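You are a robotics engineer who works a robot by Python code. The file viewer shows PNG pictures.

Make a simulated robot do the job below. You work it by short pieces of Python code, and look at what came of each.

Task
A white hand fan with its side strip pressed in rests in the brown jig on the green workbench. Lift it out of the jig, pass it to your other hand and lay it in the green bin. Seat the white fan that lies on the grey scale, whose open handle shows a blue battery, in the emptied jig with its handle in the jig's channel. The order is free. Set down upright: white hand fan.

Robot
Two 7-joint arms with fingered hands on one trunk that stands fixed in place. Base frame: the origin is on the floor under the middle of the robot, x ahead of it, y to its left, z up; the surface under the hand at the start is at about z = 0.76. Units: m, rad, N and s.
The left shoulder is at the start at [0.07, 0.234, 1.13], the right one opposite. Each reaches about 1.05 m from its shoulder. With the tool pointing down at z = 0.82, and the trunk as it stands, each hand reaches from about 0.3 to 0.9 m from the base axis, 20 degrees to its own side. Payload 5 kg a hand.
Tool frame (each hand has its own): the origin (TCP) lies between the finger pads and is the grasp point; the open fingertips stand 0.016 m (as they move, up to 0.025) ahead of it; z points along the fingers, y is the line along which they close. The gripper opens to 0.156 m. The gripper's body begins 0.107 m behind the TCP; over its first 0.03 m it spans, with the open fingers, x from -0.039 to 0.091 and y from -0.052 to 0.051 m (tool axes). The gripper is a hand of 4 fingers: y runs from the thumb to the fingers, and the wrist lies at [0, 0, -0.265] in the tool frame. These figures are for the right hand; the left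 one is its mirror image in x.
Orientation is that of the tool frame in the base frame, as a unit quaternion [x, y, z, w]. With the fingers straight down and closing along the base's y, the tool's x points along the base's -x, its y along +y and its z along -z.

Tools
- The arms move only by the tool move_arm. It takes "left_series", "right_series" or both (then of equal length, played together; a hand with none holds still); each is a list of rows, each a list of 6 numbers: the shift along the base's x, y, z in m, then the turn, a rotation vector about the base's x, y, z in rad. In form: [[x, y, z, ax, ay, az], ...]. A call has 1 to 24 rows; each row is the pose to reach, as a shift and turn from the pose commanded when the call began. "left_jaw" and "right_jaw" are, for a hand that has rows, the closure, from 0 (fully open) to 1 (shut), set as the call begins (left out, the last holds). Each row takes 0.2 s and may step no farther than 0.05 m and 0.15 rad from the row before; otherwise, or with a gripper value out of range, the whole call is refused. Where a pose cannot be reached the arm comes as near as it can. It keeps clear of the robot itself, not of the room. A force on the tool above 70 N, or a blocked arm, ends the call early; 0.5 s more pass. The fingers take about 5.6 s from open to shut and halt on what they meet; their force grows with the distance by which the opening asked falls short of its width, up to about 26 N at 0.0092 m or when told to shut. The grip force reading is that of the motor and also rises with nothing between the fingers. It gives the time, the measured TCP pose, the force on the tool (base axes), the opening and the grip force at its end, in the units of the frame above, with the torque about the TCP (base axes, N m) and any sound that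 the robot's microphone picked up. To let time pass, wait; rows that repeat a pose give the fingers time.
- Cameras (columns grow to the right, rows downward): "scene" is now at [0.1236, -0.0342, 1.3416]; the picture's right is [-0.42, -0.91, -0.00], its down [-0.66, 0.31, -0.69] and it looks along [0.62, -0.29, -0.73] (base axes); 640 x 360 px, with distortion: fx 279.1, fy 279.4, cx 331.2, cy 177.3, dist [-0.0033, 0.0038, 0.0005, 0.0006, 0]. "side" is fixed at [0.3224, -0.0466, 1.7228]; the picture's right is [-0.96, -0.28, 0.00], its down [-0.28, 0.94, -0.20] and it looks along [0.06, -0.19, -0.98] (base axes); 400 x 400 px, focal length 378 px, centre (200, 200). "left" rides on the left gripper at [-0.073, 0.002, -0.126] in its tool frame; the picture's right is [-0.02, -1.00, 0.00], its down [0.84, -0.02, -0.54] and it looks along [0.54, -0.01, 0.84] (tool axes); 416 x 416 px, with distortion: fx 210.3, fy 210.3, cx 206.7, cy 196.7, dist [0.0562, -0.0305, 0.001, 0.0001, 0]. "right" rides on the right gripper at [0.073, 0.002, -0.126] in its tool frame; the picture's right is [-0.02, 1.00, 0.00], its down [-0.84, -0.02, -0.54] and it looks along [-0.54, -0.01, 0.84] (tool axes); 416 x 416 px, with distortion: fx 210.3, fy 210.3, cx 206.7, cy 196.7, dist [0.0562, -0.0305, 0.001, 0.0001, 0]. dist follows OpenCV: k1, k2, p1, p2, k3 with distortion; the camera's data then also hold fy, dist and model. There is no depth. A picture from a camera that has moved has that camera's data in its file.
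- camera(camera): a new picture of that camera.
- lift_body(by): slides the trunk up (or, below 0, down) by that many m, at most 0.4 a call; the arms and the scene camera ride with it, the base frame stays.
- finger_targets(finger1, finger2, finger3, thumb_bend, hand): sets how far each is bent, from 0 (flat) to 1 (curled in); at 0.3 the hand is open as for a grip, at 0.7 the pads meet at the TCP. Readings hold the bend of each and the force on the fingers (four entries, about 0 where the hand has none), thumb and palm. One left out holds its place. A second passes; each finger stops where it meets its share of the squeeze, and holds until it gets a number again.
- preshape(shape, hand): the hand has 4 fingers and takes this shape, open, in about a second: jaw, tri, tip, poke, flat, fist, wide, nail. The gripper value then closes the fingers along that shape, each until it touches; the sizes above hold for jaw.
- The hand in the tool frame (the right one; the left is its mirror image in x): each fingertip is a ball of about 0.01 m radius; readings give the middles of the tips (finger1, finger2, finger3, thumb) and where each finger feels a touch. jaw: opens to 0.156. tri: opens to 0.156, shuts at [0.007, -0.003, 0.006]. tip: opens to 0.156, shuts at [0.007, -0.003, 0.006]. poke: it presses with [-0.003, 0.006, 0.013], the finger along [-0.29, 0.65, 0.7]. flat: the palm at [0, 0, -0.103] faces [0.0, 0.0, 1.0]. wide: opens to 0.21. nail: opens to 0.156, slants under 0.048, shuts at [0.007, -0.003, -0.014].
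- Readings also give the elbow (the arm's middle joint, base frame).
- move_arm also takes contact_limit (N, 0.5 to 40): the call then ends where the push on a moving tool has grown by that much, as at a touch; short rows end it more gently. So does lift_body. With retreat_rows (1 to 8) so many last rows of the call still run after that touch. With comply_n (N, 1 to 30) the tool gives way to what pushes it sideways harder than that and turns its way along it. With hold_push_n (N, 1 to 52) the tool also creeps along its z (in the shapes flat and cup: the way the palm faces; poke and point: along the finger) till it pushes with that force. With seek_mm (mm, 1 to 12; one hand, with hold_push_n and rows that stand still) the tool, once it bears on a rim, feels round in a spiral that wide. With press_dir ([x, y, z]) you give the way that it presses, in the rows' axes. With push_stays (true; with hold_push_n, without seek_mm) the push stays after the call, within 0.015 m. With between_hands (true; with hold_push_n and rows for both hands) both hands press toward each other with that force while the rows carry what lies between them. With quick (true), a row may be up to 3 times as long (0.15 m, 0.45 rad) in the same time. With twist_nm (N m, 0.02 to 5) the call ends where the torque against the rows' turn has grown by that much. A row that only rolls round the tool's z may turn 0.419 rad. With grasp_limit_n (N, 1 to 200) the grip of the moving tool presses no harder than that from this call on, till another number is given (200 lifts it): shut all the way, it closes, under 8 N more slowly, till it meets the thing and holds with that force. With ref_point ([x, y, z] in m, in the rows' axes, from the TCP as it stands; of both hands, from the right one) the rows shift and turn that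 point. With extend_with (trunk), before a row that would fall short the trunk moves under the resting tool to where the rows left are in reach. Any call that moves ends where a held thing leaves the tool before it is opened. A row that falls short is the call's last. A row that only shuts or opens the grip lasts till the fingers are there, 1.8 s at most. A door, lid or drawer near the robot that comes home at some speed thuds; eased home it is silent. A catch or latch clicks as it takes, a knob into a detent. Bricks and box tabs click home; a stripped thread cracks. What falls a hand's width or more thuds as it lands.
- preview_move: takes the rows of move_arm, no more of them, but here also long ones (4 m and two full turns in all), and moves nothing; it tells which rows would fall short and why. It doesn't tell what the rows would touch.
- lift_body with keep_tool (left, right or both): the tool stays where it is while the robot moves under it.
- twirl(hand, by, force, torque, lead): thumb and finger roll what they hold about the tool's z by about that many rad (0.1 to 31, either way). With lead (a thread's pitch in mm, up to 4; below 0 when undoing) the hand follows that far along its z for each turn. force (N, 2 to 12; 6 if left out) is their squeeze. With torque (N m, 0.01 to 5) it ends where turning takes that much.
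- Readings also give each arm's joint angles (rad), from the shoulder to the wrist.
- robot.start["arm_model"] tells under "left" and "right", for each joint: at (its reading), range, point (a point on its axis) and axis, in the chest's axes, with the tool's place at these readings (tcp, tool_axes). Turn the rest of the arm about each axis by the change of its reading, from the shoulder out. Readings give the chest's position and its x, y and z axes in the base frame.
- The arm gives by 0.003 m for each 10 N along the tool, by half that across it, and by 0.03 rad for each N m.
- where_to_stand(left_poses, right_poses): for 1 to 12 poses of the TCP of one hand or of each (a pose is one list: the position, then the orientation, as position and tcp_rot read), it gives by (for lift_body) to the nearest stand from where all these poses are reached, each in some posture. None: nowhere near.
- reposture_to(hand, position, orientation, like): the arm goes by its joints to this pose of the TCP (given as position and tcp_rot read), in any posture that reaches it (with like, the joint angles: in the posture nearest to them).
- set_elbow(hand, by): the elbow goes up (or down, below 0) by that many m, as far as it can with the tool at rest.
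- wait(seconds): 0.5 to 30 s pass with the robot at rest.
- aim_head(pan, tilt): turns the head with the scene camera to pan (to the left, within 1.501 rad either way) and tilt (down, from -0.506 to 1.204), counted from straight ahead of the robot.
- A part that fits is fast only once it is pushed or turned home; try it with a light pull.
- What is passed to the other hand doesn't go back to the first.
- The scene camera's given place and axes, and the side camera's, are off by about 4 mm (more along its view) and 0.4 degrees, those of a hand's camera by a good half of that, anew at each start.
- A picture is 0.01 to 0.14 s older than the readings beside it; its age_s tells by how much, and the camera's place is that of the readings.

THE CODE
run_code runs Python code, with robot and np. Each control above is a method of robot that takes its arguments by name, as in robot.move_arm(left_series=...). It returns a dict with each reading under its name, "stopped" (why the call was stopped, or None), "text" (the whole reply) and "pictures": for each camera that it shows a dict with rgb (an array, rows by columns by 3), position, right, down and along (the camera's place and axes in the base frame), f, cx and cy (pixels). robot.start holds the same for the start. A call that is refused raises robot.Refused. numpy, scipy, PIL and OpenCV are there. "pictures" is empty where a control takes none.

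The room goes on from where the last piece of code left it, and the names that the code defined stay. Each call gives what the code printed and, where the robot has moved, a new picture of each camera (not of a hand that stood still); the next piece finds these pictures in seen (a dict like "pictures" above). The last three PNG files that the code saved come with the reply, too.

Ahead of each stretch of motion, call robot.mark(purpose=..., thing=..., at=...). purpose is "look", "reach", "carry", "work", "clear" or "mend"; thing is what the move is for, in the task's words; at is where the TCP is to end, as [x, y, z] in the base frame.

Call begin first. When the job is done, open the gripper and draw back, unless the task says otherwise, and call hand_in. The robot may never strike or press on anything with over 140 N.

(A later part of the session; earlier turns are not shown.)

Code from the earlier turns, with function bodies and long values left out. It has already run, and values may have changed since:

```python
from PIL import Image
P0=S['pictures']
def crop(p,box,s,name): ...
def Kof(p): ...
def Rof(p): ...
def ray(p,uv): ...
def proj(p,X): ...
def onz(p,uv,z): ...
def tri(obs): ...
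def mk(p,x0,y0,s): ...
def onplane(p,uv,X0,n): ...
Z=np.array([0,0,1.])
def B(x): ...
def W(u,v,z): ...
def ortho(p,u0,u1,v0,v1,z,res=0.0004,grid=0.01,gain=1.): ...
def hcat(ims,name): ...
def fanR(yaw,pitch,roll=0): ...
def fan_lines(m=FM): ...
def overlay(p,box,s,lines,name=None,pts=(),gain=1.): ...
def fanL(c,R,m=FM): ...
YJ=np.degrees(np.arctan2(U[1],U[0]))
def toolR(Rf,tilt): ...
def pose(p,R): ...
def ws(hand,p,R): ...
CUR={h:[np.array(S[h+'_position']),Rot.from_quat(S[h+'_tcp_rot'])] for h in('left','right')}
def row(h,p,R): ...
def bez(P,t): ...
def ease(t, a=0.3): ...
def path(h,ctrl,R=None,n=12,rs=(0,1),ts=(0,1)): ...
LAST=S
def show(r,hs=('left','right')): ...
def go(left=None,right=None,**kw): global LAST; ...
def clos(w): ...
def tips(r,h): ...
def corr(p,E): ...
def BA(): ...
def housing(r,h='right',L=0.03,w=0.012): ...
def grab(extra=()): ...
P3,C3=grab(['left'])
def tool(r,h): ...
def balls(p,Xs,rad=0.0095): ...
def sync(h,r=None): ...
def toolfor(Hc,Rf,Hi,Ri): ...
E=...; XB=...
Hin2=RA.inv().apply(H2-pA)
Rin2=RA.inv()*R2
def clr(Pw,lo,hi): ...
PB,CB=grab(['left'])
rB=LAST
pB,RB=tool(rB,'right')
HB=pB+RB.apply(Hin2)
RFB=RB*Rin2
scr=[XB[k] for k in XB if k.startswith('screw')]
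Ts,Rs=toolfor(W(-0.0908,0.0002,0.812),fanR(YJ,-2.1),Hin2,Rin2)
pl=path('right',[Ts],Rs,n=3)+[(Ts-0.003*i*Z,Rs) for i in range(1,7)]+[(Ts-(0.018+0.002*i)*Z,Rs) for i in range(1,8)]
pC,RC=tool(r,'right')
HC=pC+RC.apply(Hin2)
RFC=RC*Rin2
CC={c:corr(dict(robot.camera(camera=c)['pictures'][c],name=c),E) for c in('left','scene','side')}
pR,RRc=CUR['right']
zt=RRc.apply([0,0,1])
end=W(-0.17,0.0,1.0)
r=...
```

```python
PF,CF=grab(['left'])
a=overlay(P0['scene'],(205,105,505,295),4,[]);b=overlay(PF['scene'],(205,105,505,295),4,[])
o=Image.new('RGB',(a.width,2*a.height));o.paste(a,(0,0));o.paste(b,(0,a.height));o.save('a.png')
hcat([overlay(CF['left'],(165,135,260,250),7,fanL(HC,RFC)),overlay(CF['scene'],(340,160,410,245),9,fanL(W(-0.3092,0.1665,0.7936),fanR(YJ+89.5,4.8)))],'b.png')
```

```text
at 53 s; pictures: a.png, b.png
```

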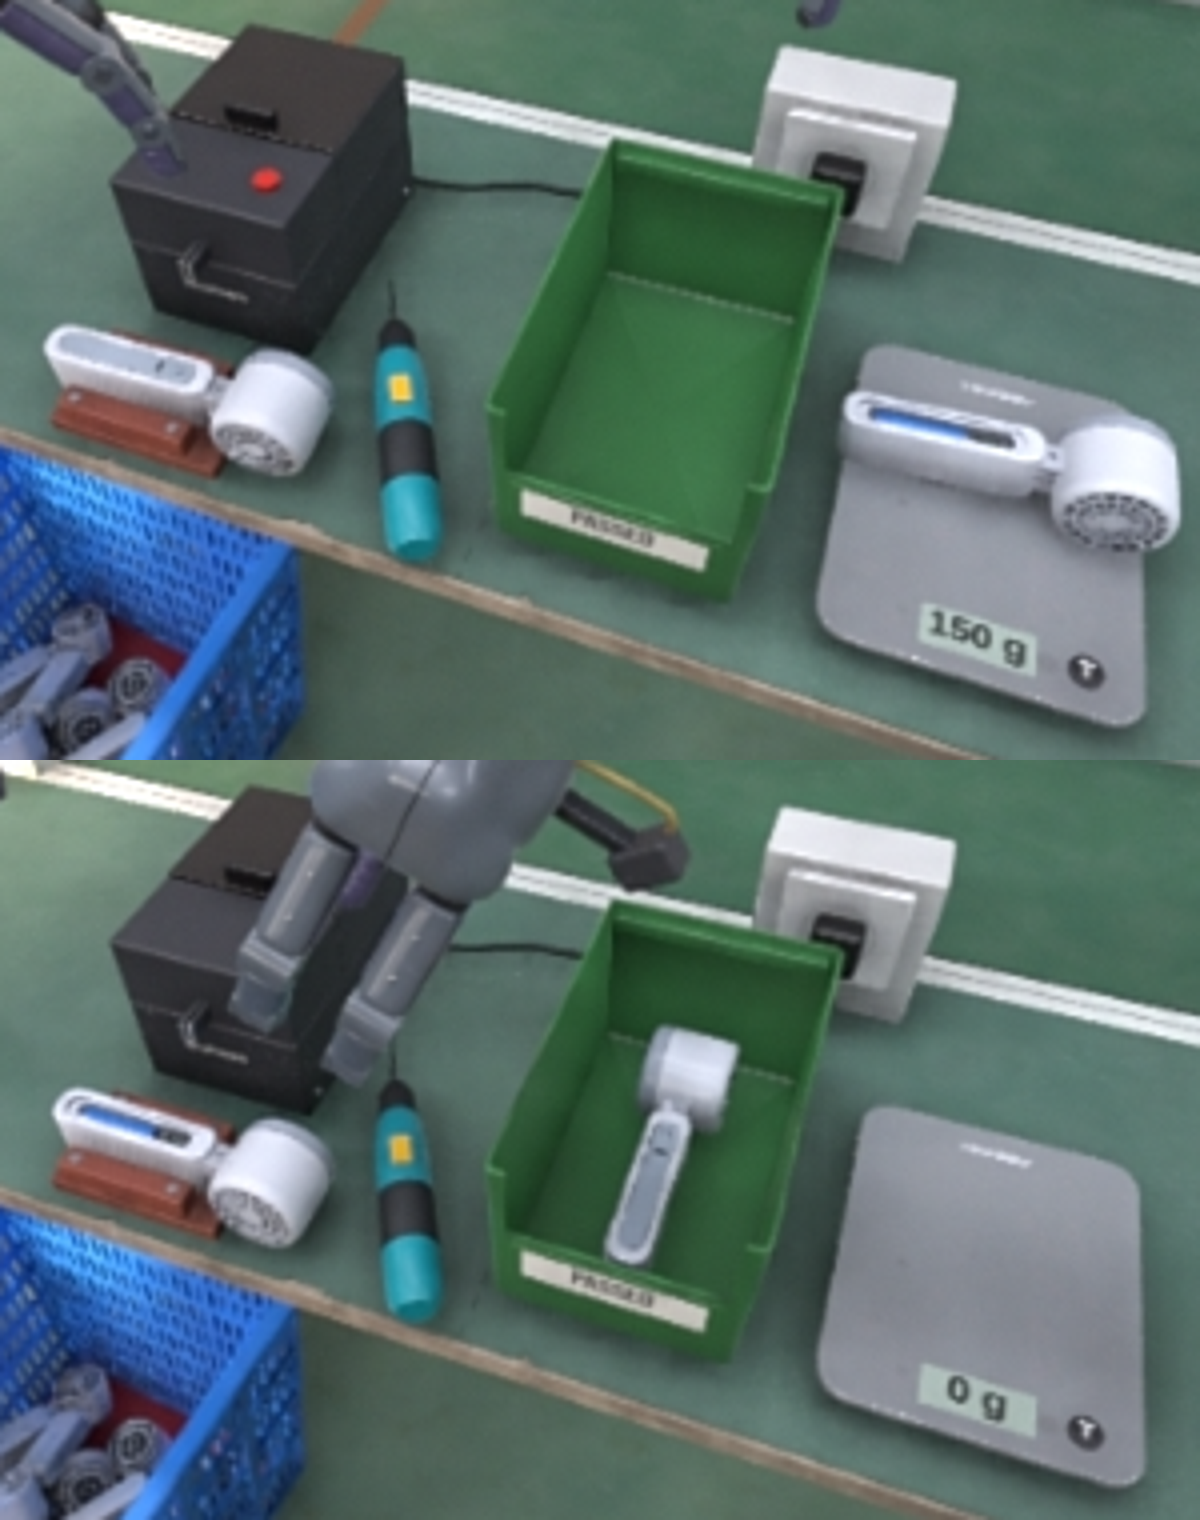

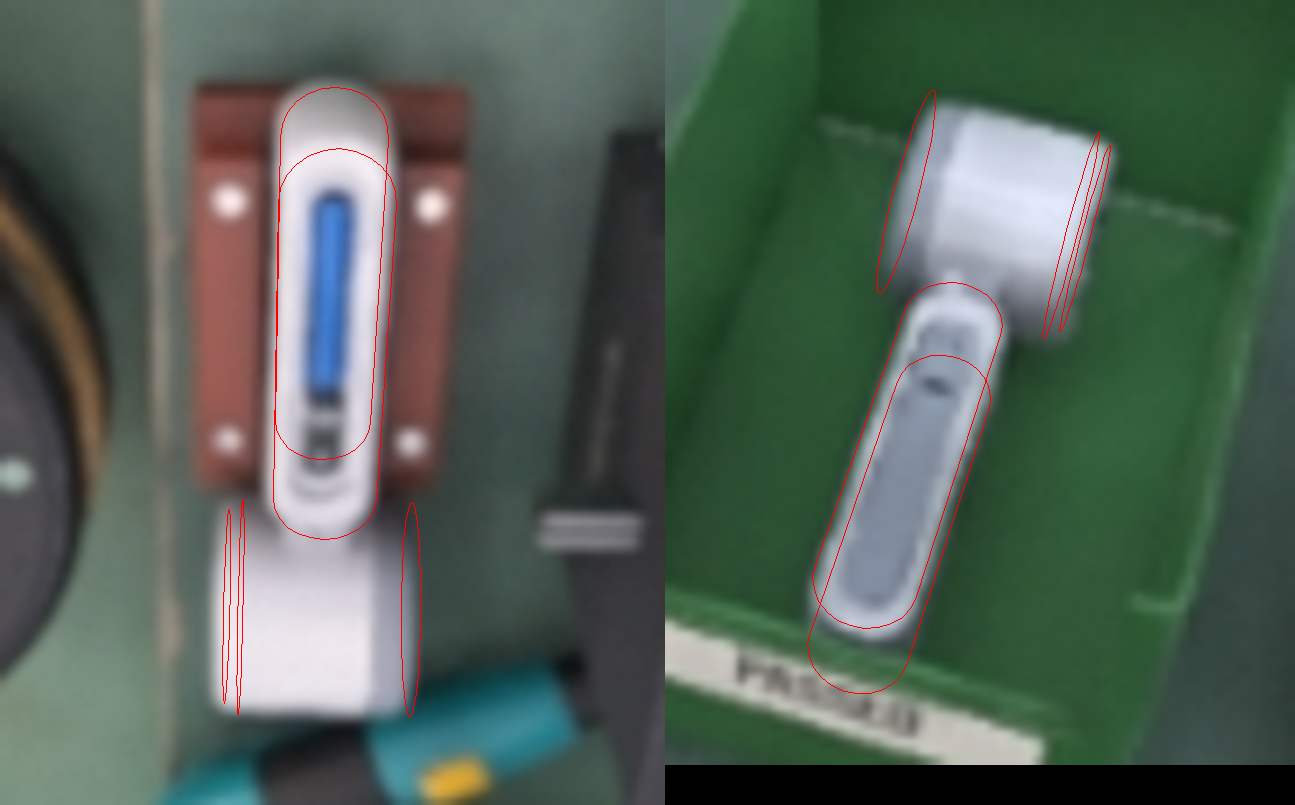

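Request:
hand_in()

```text
Handed in.
```

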